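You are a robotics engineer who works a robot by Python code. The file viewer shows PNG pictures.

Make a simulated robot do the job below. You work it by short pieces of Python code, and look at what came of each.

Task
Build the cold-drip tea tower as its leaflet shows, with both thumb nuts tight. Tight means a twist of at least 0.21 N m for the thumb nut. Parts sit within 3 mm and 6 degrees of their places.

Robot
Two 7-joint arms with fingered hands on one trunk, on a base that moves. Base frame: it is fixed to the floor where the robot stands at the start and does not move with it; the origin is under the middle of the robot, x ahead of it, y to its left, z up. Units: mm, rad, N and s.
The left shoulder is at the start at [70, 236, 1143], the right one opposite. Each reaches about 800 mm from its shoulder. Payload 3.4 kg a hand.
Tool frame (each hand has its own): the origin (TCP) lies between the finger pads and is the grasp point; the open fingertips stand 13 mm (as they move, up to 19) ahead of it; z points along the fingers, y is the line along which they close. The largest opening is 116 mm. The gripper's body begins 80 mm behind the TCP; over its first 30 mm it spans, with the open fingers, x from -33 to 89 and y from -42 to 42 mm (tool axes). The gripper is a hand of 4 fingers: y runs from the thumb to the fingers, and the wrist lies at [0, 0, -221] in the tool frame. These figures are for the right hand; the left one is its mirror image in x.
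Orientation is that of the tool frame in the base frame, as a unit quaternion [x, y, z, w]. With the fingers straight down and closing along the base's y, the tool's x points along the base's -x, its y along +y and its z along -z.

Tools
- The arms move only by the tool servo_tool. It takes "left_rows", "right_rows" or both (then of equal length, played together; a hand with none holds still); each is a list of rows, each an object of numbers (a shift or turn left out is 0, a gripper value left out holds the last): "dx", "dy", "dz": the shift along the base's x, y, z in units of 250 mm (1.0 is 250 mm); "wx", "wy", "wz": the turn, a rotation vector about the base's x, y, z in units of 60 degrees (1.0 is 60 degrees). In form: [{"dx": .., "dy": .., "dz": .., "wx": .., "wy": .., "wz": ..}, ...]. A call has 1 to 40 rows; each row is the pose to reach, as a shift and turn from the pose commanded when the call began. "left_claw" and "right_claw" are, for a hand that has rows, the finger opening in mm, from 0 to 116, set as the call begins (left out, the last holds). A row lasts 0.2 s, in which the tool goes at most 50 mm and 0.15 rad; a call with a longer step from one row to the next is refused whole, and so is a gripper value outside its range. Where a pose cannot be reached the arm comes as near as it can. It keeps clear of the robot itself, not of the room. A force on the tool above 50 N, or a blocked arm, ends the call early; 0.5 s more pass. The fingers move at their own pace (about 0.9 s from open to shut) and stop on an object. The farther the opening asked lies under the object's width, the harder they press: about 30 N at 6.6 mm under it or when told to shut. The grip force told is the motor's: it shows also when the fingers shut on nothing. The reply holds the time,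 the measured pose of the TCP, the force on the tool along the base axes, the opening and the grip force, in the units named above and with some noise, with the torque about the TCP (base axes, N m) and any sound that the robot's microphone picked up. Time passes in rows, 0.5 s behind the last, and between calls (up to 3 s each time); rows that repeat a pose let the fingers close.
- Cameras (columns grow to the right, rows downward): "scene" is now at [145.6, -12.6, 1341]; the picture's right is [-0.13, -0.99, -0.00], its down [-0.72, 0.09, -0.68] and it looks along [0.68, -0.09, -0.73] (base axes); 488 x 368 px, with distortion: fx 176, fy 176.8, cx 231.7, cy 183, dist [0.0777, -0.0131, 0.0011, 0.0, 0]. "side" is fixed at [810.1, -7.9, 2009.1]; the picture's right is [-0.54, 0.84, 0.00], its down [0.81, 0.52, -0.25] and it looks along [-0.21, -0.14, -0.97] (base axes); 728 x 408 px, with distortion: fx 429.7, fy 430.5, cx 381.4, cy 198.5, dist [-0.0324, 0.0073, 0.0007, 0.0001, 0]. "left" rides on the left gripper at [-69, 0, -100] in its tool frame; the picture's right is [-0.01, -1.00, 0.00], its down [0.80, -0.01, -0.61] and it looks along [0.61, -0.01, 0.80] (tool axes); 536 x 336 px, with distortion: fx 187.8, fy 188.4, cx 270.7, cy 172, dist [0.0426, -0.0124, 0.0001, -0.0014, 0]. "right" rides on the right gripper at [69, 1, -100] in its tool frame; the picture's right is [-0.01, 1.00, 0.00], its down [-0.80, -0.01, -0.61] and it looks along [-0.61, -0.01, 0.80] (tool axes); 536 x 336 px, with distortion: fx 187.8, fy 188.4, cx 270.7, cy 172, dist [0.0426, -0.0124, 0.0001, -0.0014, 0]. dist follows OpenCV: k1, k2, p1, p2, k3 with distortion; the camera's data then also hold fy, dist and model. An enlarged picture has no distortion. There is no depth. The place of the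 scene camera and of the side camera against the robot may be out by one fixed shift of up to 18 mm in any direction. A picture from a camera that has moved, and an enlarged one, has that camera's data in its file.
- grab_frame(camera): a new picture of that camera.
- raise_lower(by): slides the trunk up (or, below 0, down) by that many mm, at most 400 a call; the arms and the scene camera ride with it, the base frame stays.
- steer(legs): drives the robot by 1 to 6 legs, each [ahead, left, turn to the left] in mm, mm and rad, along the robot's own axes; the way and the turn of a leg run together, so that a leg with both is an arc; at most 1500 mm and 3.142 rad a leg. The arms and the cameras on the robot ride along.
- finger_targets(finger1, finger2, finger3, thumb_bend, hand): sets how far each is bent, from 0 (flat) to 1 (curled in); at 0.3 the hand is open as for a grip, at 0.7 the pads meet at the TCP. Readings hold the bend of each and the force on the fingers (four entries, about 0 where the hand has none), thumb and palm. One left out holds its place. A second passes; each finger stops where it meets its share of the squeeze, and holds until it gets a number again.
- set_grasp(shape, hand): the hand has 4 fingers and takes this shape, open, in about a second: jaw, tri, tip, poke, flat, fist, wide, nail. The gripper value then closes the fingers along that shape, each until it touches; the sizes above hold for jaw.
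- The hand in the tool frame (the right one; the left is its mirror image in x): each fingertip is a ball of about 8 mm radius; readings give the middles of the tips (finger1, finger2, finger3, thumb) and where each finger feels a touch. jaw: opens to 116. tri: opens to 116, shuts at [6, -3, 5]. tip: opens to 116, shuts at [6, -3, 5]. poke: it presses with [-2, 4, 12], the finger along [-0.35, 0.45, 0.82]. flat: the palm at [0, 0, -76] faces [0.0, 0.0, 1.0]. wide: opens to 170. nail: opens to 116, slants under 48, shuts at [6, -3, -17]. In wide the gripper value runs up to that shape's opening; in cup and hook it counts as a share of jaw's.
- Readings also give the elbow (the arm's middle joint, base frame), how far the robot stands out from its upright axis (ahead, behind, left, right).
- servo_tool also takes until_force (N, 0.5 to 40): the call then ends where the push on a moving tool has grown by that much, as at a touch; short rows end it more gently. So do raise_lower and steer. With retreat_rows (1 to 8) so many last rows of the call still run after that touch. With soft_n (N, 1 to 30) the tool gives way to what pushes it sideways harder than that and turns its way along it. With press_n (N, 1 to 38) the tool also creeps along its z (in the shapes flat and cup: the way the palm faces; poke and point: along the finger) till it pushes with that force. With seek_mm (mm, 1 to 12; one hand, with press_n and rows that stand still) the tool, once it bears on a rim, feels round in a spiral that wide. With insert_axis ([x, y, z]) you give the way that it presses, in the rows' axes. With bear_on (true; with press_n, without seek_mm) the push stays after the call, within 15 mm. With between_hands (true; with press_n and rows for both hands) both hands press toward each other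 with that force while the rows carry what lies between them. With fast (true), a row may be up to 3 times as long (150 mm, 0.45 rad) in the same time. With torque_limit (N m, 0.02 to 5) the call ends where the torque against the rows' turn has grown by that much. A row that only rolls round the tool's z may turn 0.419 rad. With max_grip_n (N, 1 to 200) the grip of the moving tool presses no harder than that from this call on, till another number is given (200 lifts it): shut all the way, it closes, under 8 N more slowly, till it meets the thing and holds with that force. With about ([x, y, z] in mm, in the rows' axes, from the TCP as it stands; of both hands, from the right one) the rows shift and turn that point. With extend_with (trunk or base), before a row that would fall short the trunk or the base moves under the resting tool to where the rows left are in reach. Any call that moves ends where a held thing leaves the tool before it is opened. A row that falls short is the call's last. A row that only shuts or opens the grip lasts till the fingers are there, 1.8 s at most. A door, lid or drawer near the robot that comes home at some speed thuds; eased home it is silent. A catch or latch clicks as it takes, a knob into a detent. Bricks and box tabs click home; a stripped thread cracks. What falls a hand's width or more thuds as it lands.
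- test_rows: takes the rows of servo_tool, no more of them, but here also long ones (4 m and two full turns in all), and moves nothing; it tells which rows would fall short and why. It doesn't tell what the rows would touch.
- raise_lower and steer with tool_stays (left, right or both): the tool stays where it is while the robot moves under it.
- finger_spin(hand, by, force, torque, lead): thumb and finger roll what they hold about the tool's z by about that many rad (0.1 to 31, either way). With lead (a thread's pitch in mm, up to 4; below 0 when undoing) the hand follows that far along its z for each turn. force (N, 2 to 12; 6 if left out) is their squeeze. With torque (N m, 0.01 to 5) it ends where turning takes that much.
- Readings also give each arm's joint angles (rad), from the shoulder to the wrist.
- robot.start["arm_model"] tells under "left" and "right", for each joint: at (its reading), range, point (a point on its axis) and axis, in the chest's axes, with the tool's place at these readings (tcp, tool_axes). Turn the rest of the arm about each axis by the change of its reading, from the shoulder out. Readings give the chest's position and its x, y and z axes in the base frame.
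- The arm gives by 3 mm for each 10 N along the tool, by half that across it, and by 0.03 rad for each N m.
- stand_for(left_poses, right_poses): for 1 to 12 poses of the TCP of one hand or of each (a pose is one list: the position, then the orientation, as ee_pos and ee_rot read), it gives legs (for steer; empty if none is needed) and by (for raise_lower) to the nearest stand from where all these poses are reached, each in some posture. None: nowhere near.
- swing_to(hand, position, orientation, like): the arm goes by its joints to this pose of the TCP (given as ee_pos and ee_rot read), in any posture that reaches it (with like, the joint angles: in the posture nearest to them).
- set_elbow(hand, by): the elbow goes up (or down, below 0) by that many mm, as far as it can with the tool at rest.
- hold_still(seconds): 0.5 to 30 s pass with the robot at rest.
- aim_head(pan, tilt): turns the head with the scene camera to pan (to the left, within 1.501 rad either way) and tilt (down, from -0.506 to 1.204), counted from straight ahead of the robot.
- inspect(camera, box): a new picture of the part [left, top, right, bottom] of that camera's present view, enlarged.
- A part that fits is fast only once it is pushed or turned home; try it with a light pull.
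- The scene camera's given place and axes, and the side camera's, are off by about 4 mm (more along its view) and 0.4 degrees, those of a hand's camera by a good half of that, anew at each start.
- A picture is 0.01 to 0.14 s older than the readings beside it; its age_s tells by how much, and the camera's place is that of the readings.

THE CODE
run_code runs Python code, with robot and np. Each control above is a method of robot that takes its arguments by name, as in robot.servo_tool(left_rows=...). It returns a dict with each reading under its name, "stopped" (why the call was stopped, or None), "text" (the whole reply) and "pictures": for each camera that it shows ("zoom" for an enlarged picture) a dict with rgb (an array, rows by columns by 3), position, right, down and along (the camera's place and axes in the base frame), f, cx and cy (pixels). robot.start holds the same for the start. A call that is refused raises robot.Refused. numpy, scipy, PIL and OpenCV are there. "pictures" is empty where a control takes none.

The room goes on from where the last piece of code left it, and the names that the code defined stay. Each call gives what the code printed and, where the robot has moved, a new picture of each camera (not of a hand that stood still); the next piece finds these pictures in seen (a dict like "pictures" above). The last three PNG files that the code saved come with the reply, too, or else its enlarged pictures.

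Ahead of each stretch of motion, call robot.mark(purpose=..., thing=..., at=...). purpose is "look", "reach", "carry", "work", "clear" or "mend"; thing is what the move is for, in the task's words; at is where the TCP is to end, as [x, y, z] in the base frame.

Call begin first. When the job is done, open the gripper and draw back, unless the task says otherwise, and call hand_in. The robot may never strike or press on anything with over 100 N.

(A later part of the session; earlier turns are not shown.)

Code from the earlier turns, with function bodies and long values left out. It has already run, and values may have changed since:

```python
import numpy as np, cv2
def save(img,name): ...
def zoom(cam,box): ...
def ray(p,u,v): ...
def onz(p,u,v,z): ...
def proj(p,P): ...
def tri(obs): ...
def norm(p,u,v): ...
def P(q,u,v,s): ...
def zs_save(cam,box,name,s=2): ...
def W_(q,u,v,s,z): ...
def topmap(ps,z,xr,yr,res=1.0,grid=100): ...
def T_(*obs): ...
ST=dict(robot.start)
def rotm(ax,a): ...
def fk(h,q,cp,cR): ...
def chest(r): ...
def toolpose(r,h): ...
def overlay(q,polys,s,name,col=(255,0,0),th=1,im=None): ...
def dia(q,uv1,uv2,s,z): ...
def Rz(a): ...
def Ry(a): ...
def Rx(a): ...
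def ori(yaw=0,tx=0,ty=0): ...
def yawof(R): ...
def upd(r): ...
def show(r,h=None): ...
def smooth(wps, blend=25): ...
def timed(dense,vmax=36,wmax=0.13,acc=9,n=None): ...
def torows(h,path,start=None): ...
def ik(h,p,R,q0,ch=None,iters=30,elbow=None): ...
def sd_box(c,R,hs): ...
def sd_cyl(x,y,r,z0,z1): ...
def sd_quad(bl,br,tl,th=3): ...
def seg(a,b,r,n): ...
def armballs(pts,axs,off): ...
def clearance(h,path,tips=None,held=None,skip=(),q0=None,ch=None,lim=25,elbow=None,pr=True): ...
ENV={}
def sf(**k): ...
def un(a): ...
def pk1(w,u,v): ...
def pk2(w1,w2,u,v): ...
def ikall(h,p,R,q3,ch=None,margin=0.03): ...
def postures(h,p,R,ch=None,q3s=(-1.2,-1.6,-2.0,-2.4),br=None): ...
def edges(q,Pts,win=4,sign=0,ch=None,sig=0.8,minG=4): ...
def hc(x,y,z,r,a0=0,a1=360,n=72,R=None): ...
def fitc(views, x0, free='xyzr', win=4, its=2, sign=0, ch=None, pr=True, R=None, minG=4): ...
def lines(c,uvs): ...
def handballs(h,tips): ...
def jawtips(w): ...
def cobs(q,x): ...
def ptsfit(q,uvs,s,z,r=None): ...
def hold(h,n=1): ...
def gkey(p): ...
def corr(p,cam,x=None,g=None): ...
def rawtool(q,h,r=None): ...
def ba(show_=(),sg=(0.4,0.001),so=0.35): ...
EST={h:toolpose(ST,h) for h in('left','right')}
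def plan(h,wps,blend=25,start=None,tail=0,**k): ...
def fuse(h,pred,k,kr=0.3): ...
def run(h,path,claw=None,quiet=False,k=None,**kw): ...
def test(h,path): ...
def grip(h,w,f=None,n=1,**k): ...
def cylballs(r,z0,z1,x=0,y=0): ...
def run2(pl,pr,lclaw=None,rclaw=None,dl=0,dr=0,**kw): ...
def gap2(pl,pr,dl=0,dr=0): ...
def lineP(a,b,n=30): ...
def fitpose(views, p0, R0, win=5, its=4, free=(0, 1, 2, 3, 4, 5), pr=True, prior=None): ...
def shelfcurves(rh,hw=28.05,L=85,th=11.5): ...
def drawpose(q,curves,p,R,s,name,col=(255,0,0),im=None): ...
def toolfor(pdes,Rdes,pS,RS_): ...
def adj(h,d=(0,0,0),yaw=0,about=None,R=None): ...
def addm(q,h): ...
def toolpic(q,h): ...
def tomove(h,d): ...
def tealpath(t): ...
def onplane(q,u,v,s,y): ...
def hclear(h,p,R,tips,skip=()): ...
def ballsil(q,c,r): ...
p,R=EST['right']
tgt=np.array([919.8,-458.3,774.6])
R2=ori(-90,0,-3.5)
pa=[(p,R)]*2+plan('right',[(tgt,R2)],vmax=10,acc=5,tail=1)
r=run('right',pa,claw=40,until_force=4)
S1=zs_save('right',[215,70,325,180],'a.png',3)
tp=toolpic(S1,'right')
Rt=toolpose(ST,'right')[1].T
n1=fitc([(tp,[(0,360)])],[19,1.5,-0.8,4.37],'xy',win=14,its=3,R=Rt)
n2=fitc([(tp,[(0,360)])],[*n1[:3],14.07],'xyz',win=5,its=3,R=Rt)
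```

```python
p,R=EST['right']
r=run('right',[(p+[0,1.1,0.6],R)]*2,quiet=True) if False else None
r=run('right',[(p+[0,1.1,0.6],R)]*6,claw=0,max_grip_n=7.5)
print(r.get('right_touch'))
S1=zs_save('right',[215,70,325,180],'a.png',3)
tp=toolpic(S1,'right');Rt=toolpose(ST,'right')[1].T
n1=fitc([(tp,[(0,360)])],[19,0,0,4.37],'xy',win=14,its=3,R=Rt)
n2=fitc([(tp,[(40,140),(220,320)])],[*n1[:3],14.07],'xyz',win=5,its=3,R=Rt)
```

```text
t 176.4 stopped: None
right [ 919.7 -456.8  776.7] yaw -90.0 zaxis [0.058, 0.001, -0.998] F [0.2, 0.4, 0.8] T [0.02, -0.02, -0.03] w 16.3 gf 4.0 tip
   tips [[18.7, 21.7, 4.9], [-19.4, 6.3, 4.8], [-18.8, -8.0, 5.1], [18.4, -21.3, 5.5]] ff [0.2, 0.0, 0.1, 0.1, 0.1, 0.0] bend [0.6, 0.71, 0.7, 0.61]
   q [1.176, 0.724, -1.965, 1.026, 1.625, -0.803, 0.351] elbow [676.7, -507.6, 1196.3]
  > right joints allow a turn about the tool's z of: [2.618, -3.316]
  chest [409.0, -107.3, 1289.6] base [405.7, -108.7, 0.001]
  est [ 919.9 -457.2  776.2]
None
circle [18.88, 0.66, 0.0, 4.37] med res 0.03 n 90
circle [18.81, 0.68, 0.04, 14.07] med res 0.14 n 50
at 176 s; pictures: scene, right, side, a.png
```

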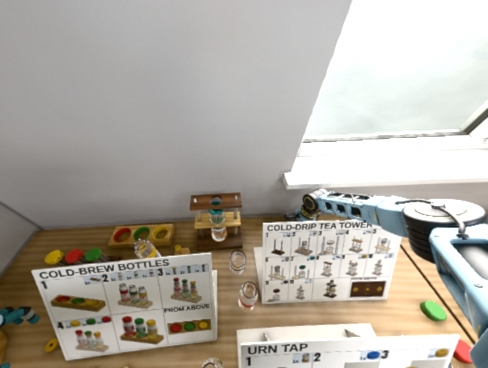

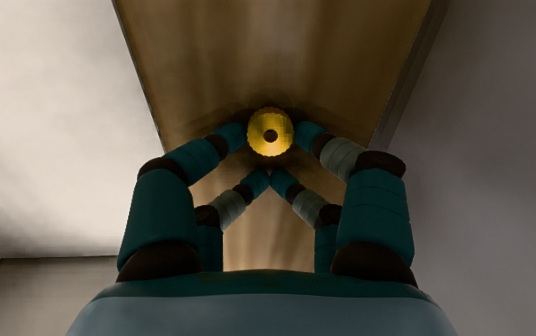

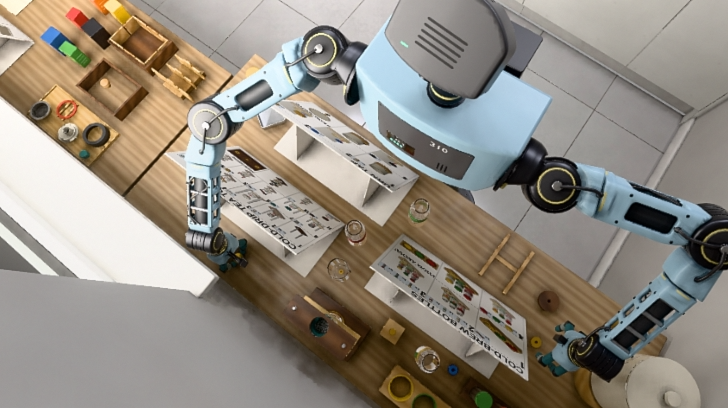

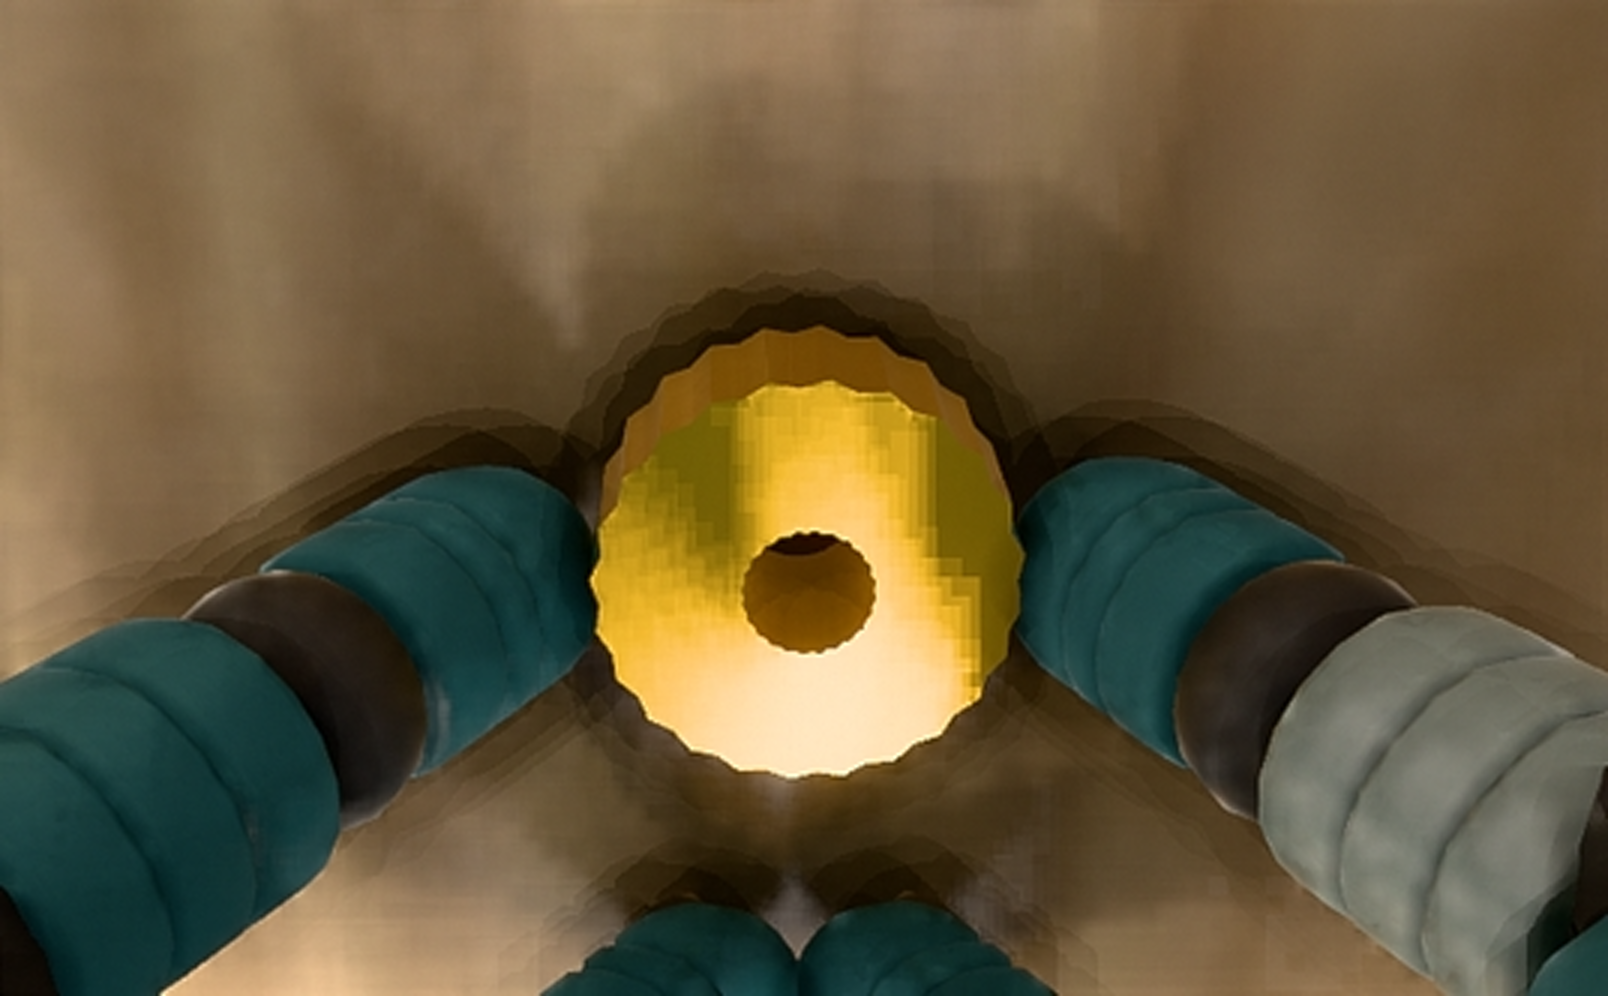

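```python
r=grip('right',0,10,n=2)
print(r.get('right_touch'))
S1=zs_save('right',[215,70,325,180],'a.png',3)
tp=toolpic(S1,'right');Rt=toolpose(ST,'right')[1].T
n1=fitc([(tp,[(0,360)])],[19,0,0,4.37],'xy',win=14,its=3,R=Rt)
```

```text
t 177.0 stopped: None
right [ 919.6 -456.9  776.5] yaw -90.0 zaxis [0.058, 0.001, -0.998] F [0.2, 0.5, 0.6] T [-0.02, 0.0, -0.03] w 15.5 gf 10.1 tip
   tips [[20.1, 19.3, 4.4], [-19.5, 4.4, 4.2], [-19.0, -5.8, 4.2], [17.8, -17.5, 4.1]] ff [9.0, 0.0, 0.0, 0.0, 9.0, 0.0] bend [0.62, 0.71, 0.71, 0.62]
   q [1.176, 0.724, -1.965, 1.025, 1.623, -0.803, 0.351] elbow [676.7, -507.6, 1196.3]
  > right joints allow a turn about the tool's z of: [2.618, -3.316]
  chest [409.1, -107.4, 1289.6] base [405.7, -108.7, 0.001]
[[19.5, 13.6, 4.1], None, None, [17.9, -13.0, 4.0]]
circle [18.63, 0.79, 0.0, 4.37] med res 0.04 n 90
at 177 s; pictures: scene, side, a.png
```

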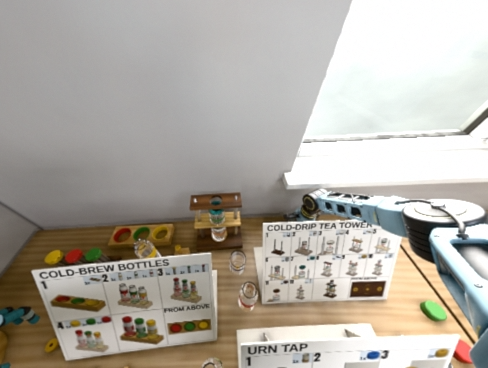

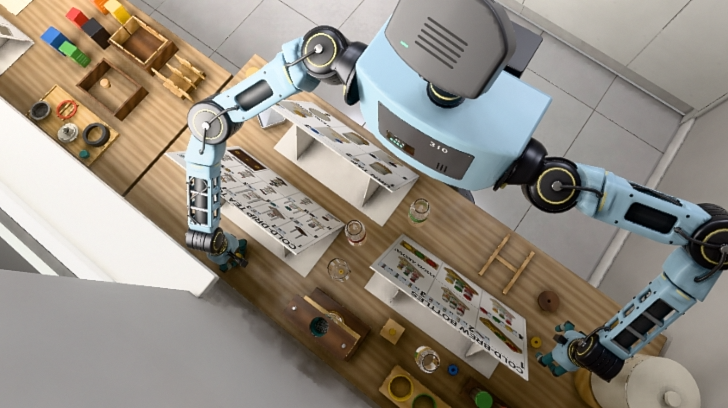

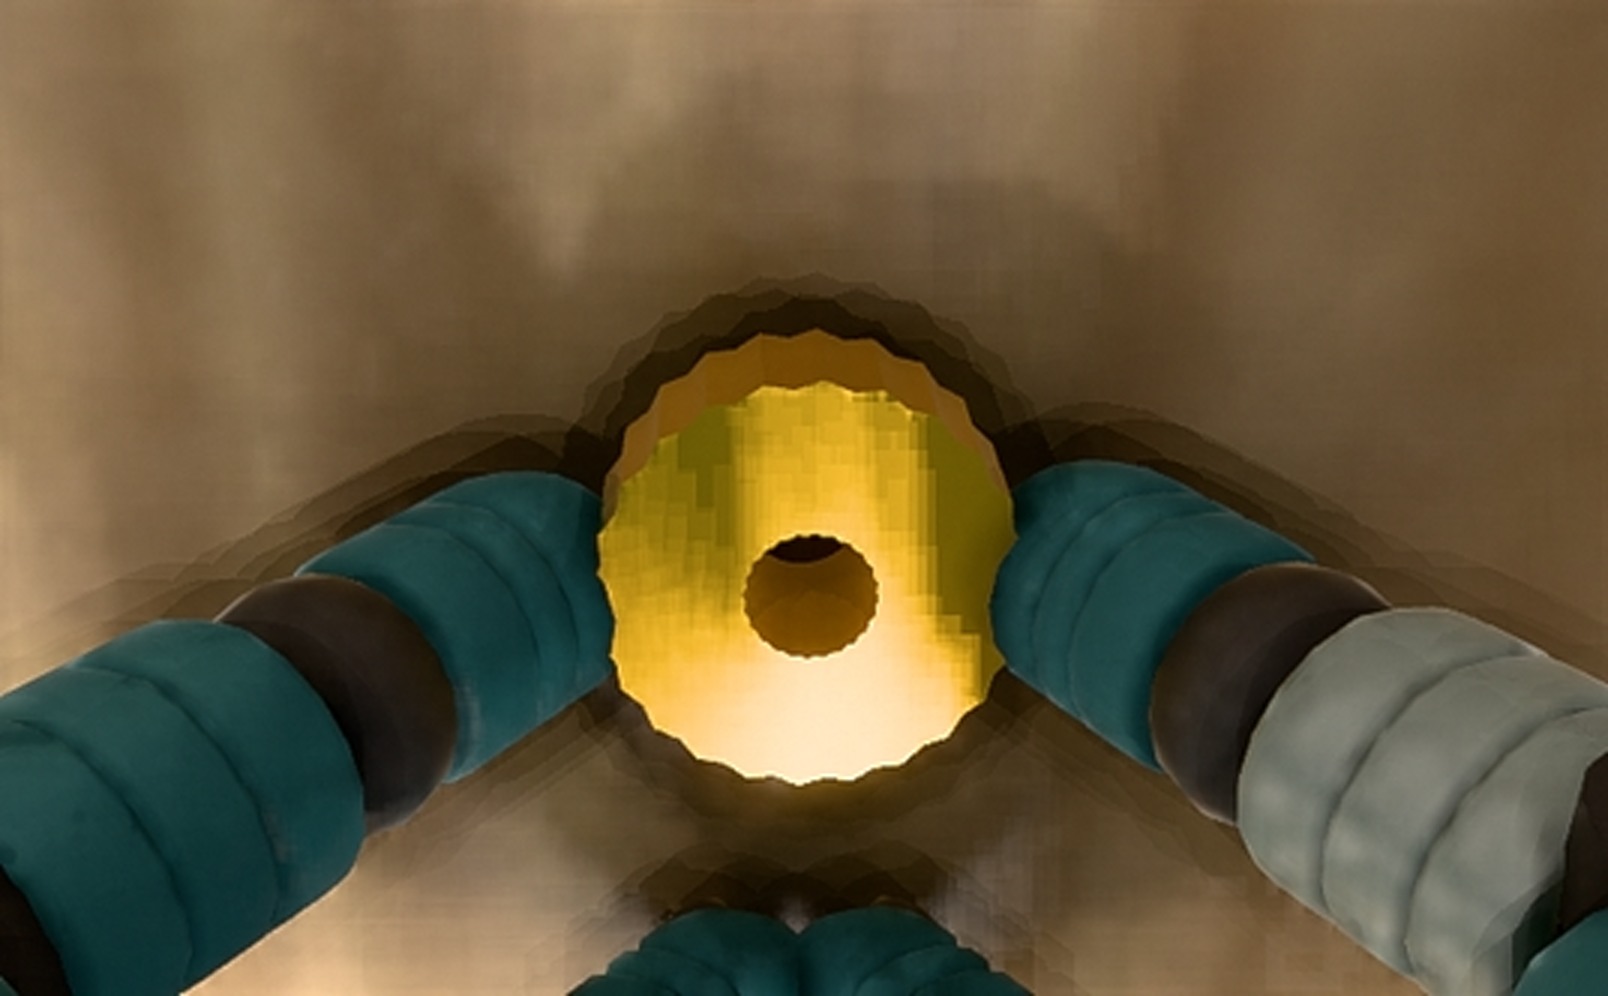

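```python
nS=np.array([18.65,0.8,0.0]);p,R=EST['right']
if 'nutR' in ENV: del ENV['nutR']
SR=np.array([920.9,-175.2,1042.]);SL=np.array([927.8,-39.7,1042.])
Rt=ori(-90,0,-3.3)
hv=SR+[0,0,19]-Rt@nS
pa=plan('right',[(p+[-7,0,35],R,20),(np.array([908,-410,850.]),R,30),(np.array([905,-335,890.]),R,70),(np.array([912,-290,1088.]),Rt,50),(np.array([hv[0],hv[1],1088.]),Rt,22),(hv,Rt)],vmax=36,tail=1)
Q,_=clearance('right',pa,held=cylballs(14.3,0,10,18.6,0.8));print(test('right',pa),hv)
```

```text
rows 18 ik err 0.0 q end [1.74, 0.46, -1.81, 1.53, 1.68, -1.38, 1.05] elbow [ 731.1 -438.7 1325.7]
   [(5.1, 'fingers', 'table', 0), (5.3, 'wrist', 'sill', 0), (8.0, 'held', 'table', 0), (9.9, 'held', 'postR', 17), (10.6, 'fingers', 'postR', 17), (12.9, 'forearm', 'leafT', 0), (18.2, 'palm', 'sill', 5), (19.3, 'fingers', 'dark', 17), (20.2, 'neck', 'sill', 1), (22.1, 'held', 'dark', 16), (22.7, 'fingers', 'sill', 7)]
every row is in reach [ 920.1 -193.8 1061. ]
at 177 s; pictures: scene, side
```

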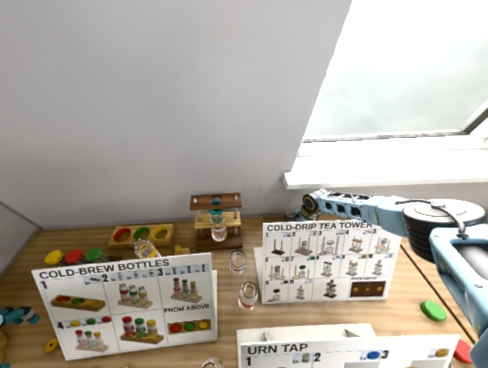

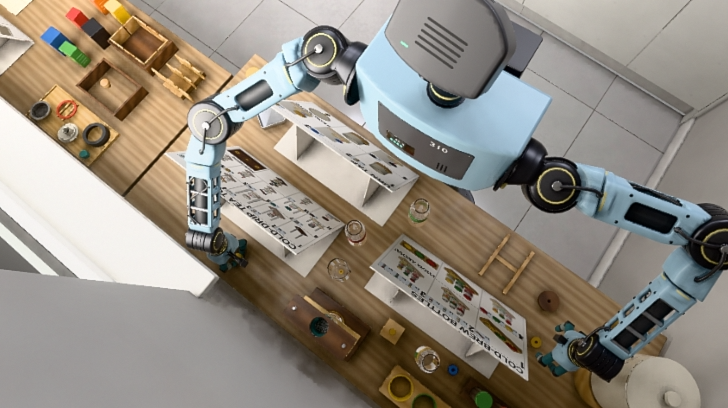

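```python
A=zs_save('side',[283,288,363,366],'a.png',2);B=zs_save('scene',[186,186,248,222],'b.png',3)
DC=[c for i,c in enumerate(shelfcurves(4.67)) if i not in(4,5)]
pD,RDk=fitpose([(A,DC),(B,DC)],[924.6,-107.6,1028.5],Rz(87.08),win=5,free=(0,1,2,5))
sR=fitc([(A,[(0,360)],3),(B,[(0,360)],3)],[*SR,3.0],'xyz',its=3);sL=fitc([(A,[(0,360)],3),(B,[(0,360)],3)],[*SL,3.0],'xyz',its=3)
sRm=RDk.T@(sR[:3]-pD);sLm=RDk.T@(sL[:3]-pD);print(sRm,sLm)
drawpose(A,DC+[hc(*sRm,3),hc(*sLm,3)],pD,RDk,2,'a.png');drawpose(B,DC+[hc(*sRm,3),hc(*sLm,3)],pD,RDk,3,'b.png')
robot.mark(purpose='carry',thing='thumb nut onto the right stud',at=[920.,-194.,1048.])
r=run('right',pa)
S1=zs_save('right',[170,0,370,200],'c.png',3)
```

```text
pose [924.66, -108.15, 1028.81] rot deg [0.0, 0.0, -0.35] med px 0.41 n 446
circle [920.92, -175.62, 1042.67, 3.0] med res 0.07 n 158
circle [928.58, -40.02, 1041.08, 3.0] med res 0.09 n 121
[-67.6  -0.1  13.9] [68.2 -0.  12.3]
t 181.5 stopped: None
right [ 919.8 -193.3 1061.8] yaw -90.0 zaxis [0.058, 0.001, -0.998] F [0.4, 0.1, -1.3] T [-0.01, 0.04, -0.04] w 15.4 gf 10.0 tip
   tips [[20.1, 19.3, 4.4], [-19.5, 4.4, 4.2], [-19.0, -5.8, 4.2], [17.8, -17.5, 4.1]] ff [8.9, 0.0, 0.0, 0.1, 8.9, 0.0] bend [0.62, 0.71, 0.71, 0.62]
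   q [1.744, 0.457, -1.829, 1.541, 1.681, -1.367, 1.061] elbow [731.2, -438.5, 1330.2]
  > right joints allow a turn about the tool's z of: [1.92, -4.014]
  chest [409.0, -106.5, 1292.9] base [405.7, -108.7, 0.001]
  est [ 920.  -193.6 1061.4]
at 181 s; pictures: scene, right, side, a.png, b.png, c.png
```

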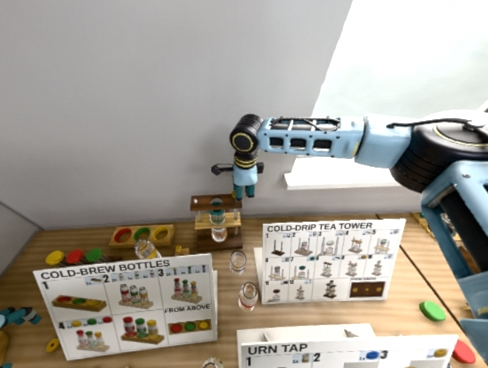

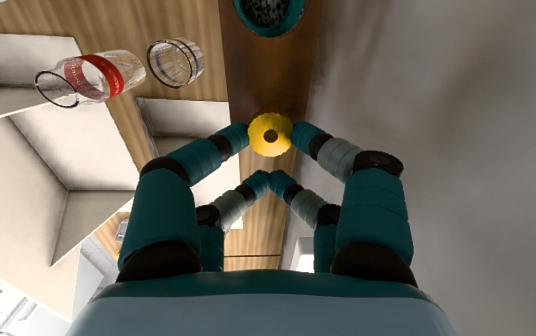

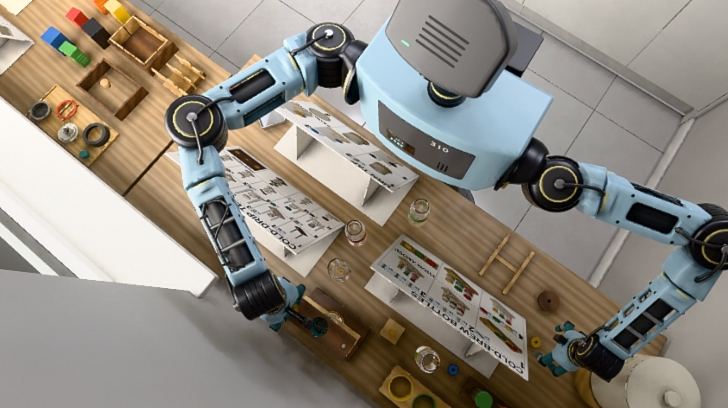

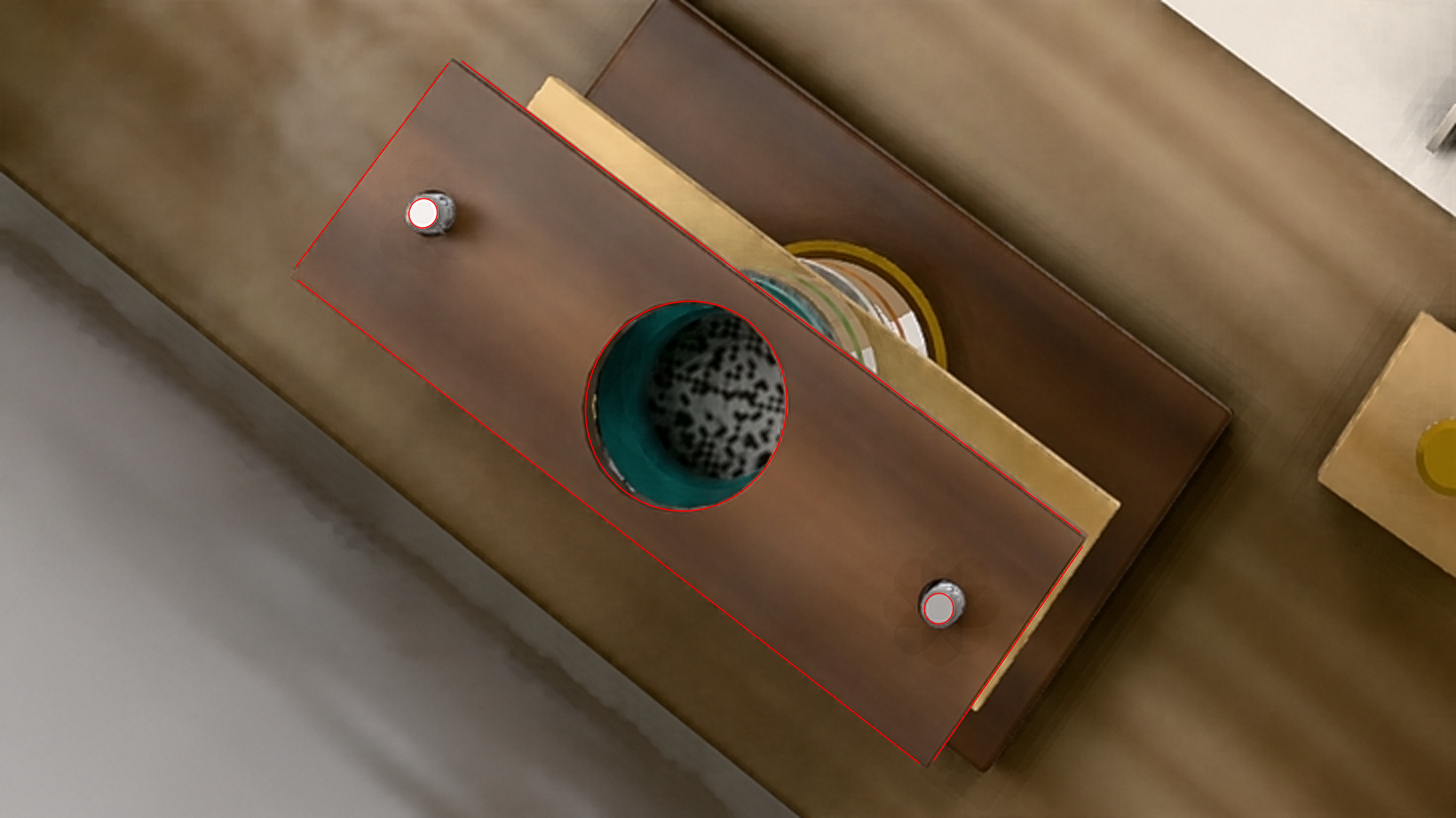

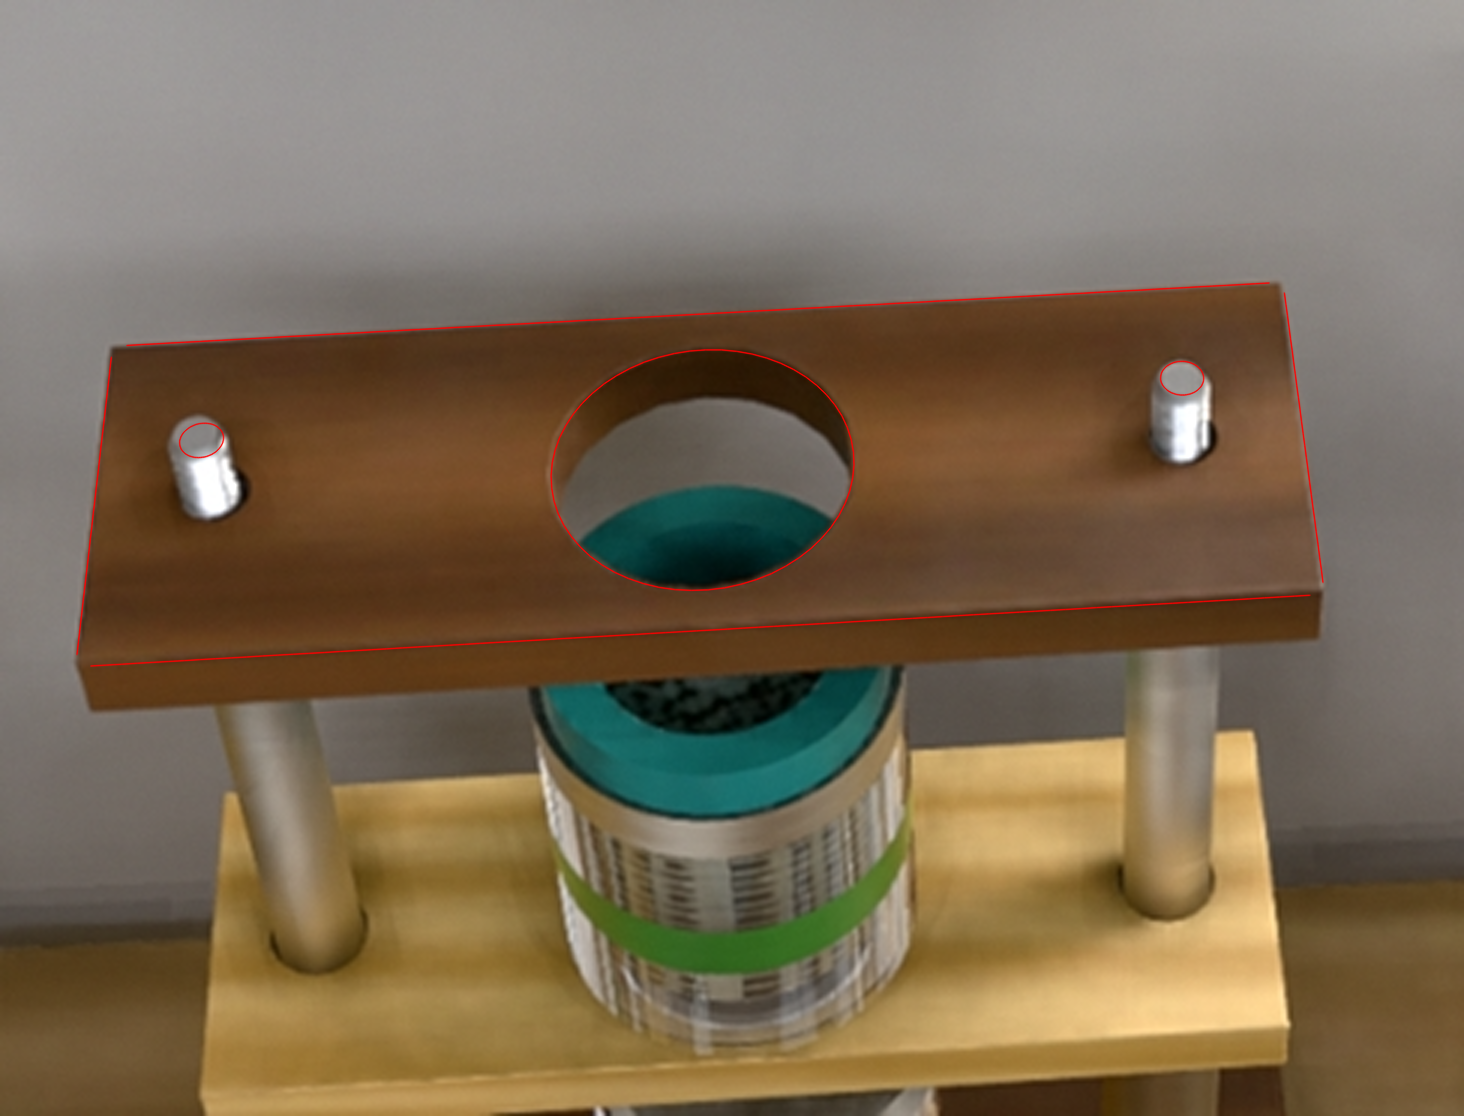

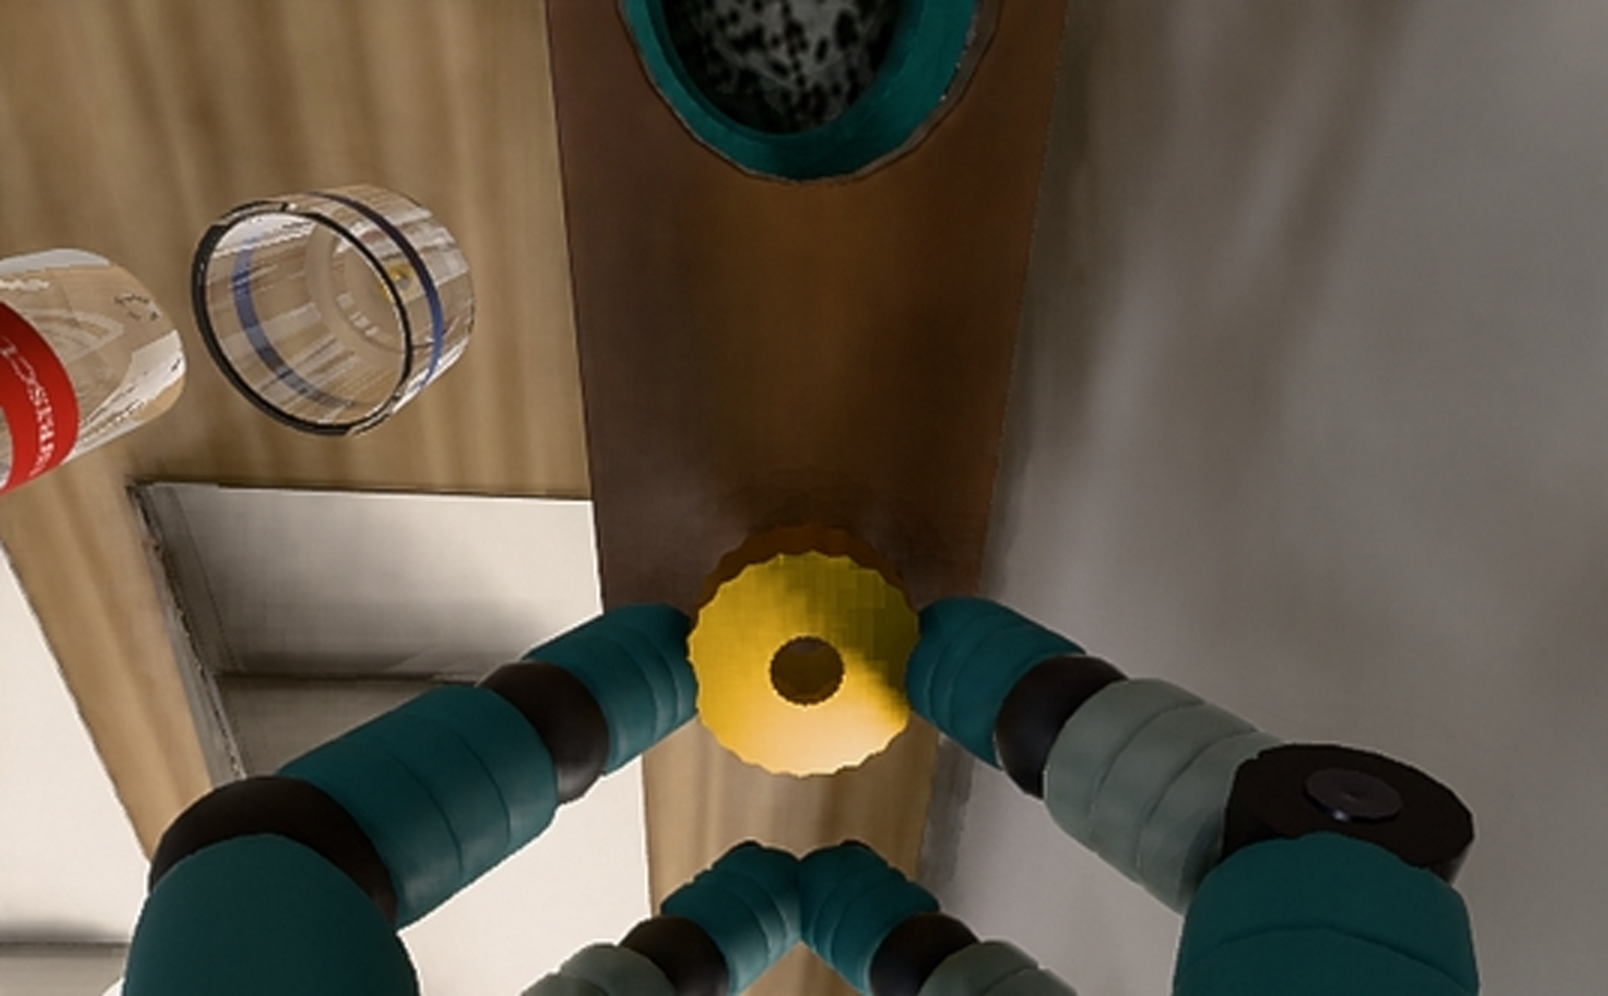

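```python
DCr=[lineP([-62,s*28.05,0],[-2,s*28.05,0],60) for s in(1,-1)]+[hc(0,0,0,21.3,100,260,40)]
pD2,RD2=fitpose([(S1,DCr)],pD,RDk,win=6,free=(0,1,2,5))
stud=pD2+RD2@np.array([-67.7,-0.1,13.7])
N1=zs_save('right',[243,105,297,165],'a.png',3)
p,R=toolpose(ST,'right')
nutC=[hc(0,0,0,4.37),hc(0,0,0,14.07,25,155,60),hc(0,0,0,14.07,205,335,60),hc(0,0,-10,14.07,45,135,40)]
pn,Rn_=fitpose([(N1,nutC)],p+R@nS,np.eye(3),win=8,free=(0,1,2,3,4),its=5)
print('stud',stud,'nut bottom',pn-Rn_[:,2]*10,'axis',Rn_[:,2].round(3))
drawpose(N1,nutC,pn,Rn_,3,'a.png')
B=zs_save('scene',[222,182,258,212],'b.png',3)
C=zs_save('side',[275,290,325,330],'c.png',2)
```

```text
pose [923.72, -108.25, 1027.46] rot deg [0.0, 0.0, 0.1] med px 0.11 n 139
pose [920.36, -175.74, 1061.43] rot deg [-1.86, 0.23, 0.0] med px 0.41 n 154
stud [ 920.1 -175.9 1041.2] nut bottom [ 920.3 -176.1 1051.4] axis [0. 0. 1.]
at 181 s; pictures: a.png, b.png, c.png
```

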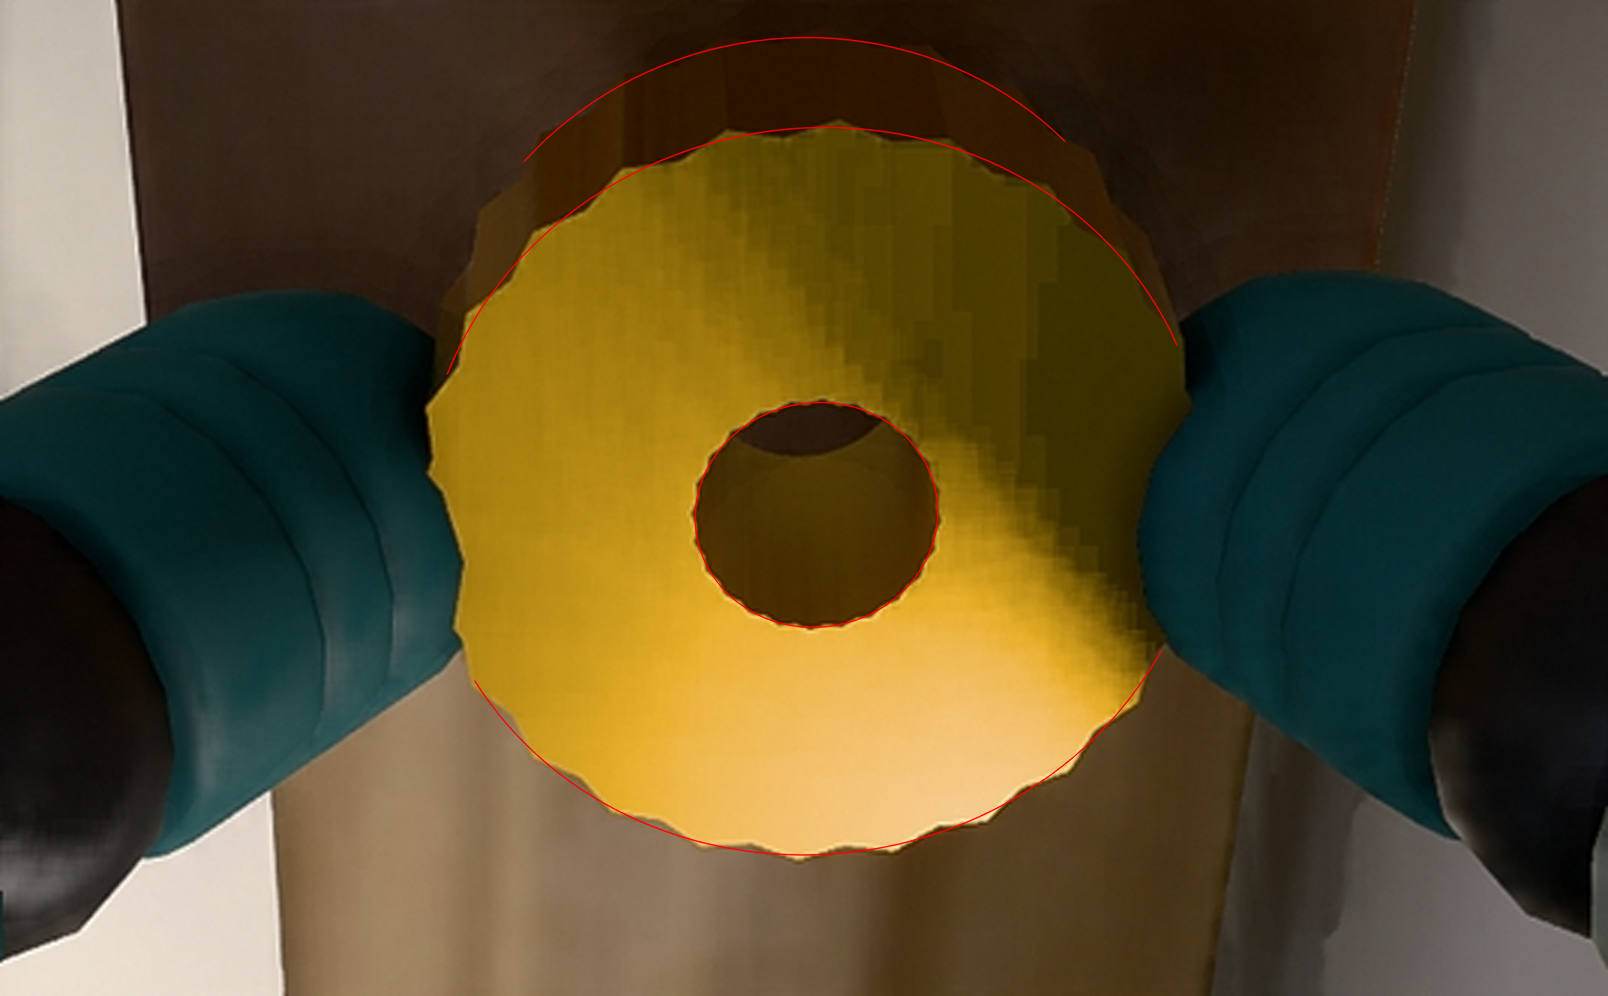

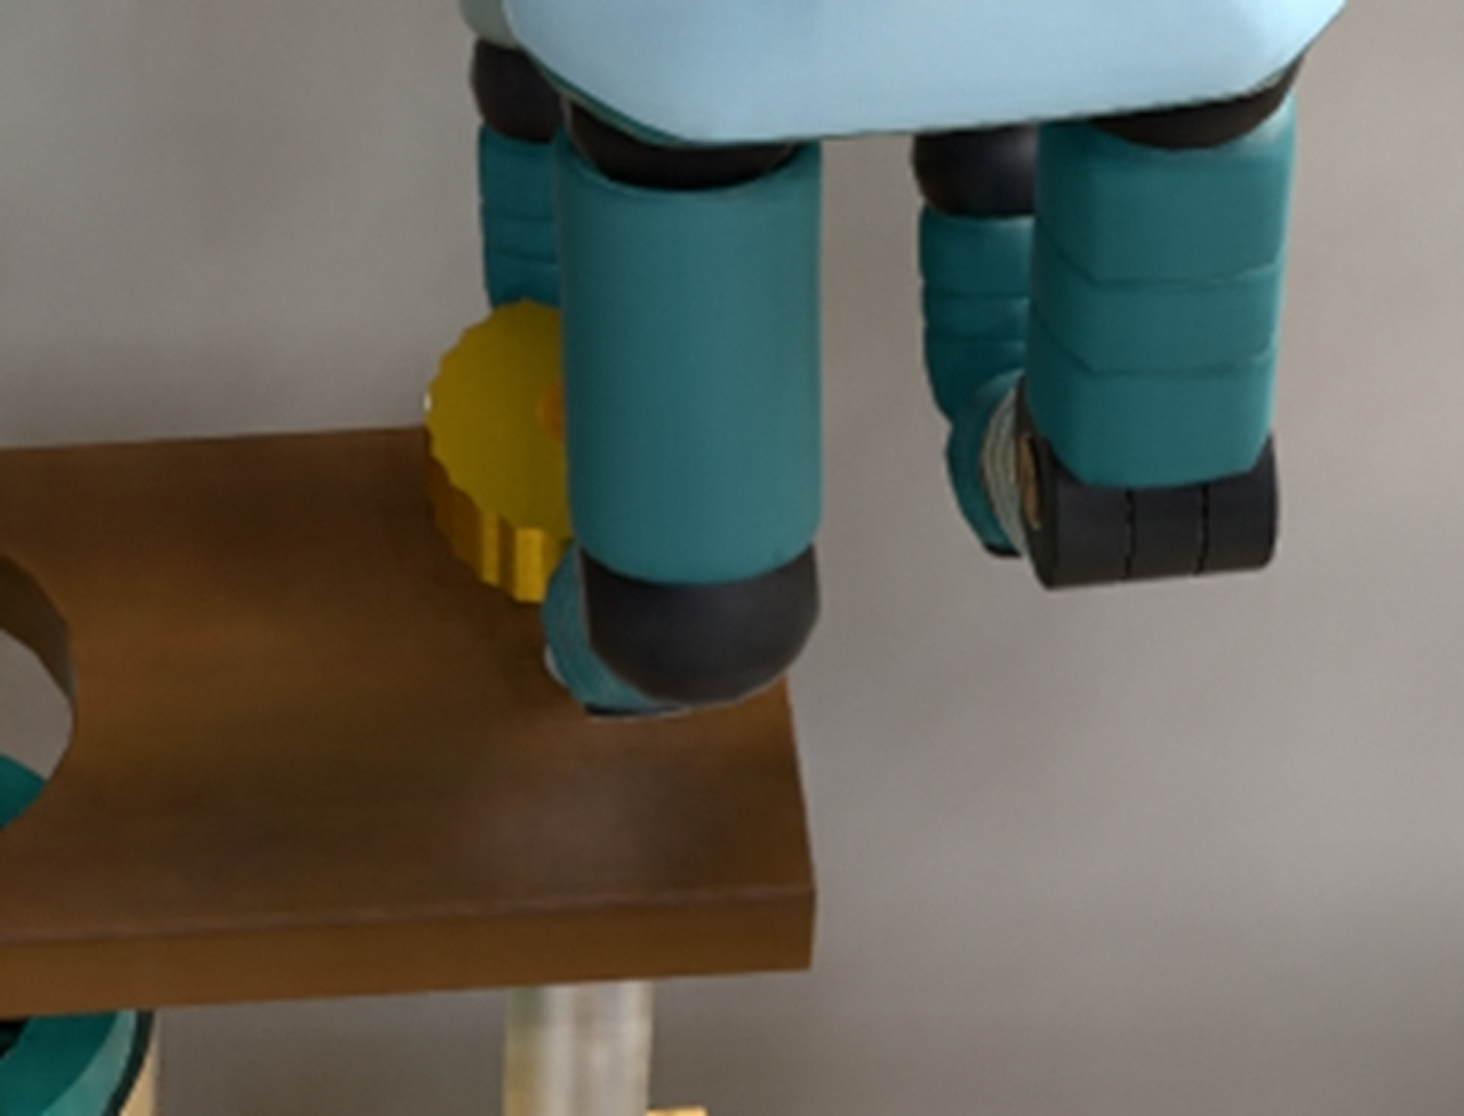

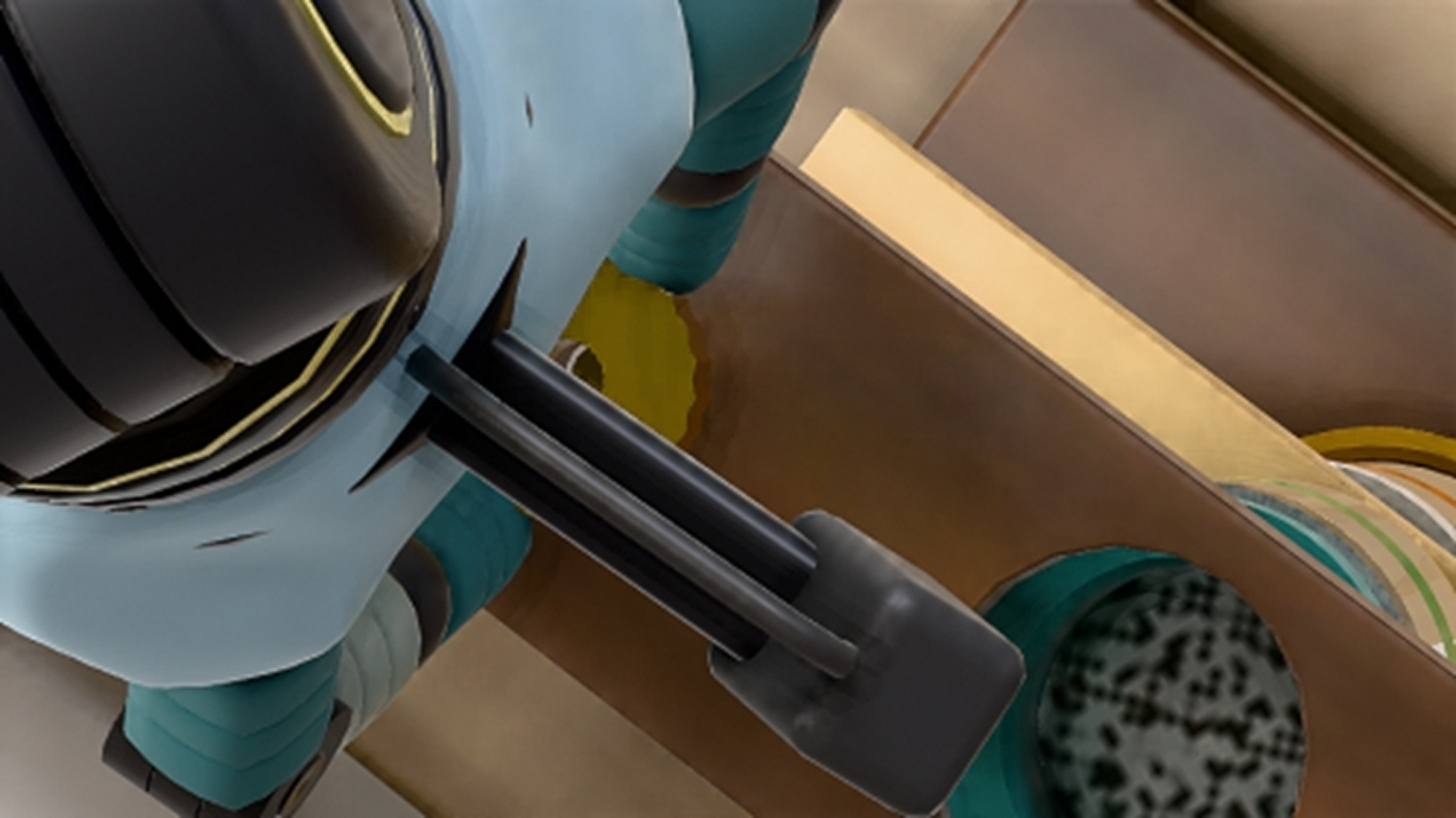

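```python
print(S1['position'],N1['position'])
x1=fitc([(B,[(40,165)],5),(C,[(70,170)],5)],[921,-175.6,1062,14.07],'xyz',its=3)
x2=fitc([(B,[(40,165)],5),(C,[(70,170)],5)],[921,-175.6,1062.7,14.07],'xy',its=3)
pD3,RD3=fitpose([(B,[lineP([-83,28.05,0],[-25,28.05,0],40),lineP([-85,5,0],[-85,26,0],20),lineP([-55,-28.05,0],[-25,-28.05,0],20),hc(0,0,0,21.3,130,230,30)]),(C,[lineP([-60,28.05,0],[-5,28.05,0],40),hc(0,0,0,21.3,30,150,30)])],pD,RDk,win=5,free=(0,1))
print(pD3+RD3@np.array([-67.7,-0.1,13.7]))
```

```text
[ 914.8 -125.3 1160.2] [ 914.8 -125.3 1160.2]
circle [922.02, -174.95, 1061.73, 14.07] med res 0.15 n 48
circle [921.38, -174.91, 1062.7, 14.07] med res 0.14 n 45
pose [925.14, -107.93, 1028.81] rot deg [0.0, 0.0, 0.0] med px 0.25 n 140
[ 921.4 -175.5 1042.5]
at 181 s; pictures: none, as the robot has not moved
```

```python
p,R=EST['right']
pa=[(p+[-0.2,-0.1,-d],R) for d in (3,7,10,12,14,16,18,20)]
r=run('right',pa,until_force=2.5)
print(r.get('right_touch'), [l for l in r['text'].split('\n') if 'sound' in l.lower() or 'hear' in l.lower()])
def nutfit(name='a.png',box=[243,105,297,165],h='right',g=None):
    N1=zs_save(h,box,name,3);p,R=toolpose(ST,h)
    pn,Rn_=fitpose([(N1,nutC)],p+R@nS if g is None else g,np.eye(3),win=8,free=(0,1,2,3,4),its=5)
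    drawpose(N1,nutC,pn,Rn_,3,name);print('in tool',R.T@(pn-p));return N1,pn,Rn_
N1,pn,Rn_=nutfit()
B=zs_save('scene',[222,182,258,212],'b.png',3)
```

```text
t 183.6 stopped: stopped in row 8 (right hand): the force on the tool changed by as much as was asked; the commanded pose now lies on the row's line, as far along as the tool got
right [ 920.8 -194.9 1046.1] yaw -90.0 zaxis [0.057, 0.0, -0.998] F [0.4, -0.4, 0.1] T [0.02, 0.0, -0.01] w 15.5 gf 10.2 tip
   tips [[20.1, 19.3, 4.4], [-19.5, 4.4, 4.2], [-19.0, -5.8, 4.2], [17.8, -17.5, 4.1]] ff [9.9, 0.0, 0.2, 0.0, 9.7, 0.1] bend [0.62, 0.71, 0.71, 0.62]
   q [1.717, 0.459, -1.836, 1.543, 1.658, -1.346, 1.066] elbow [735.0, -442.0, 1323.4]
  > right joints allow a turn about the tool's z of: [1.92, -4.014]
  > stopped in row 8 (right hand): the force on the tool changed by as much as was asked; the commanded pose now lies on the row's line, as far along as the tool got
  chest [408.9, -106.4, 1292.8] base [405.7, -108.7, 0.001]
  est [ 920.8 -194.9 1046.1]
[[18.9, 13.9, 4.2], None, None, [17.9, -12.0, 3.3]] []
pose [920.24, -175.32, 1047.91] rot deg [-0.28, 0.54, 0.0] med px 0.41 n 153
in tool [19.6 -0.5 -1.8]
at 184 s; pictures: scene, right, side, a.png, b.png
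```

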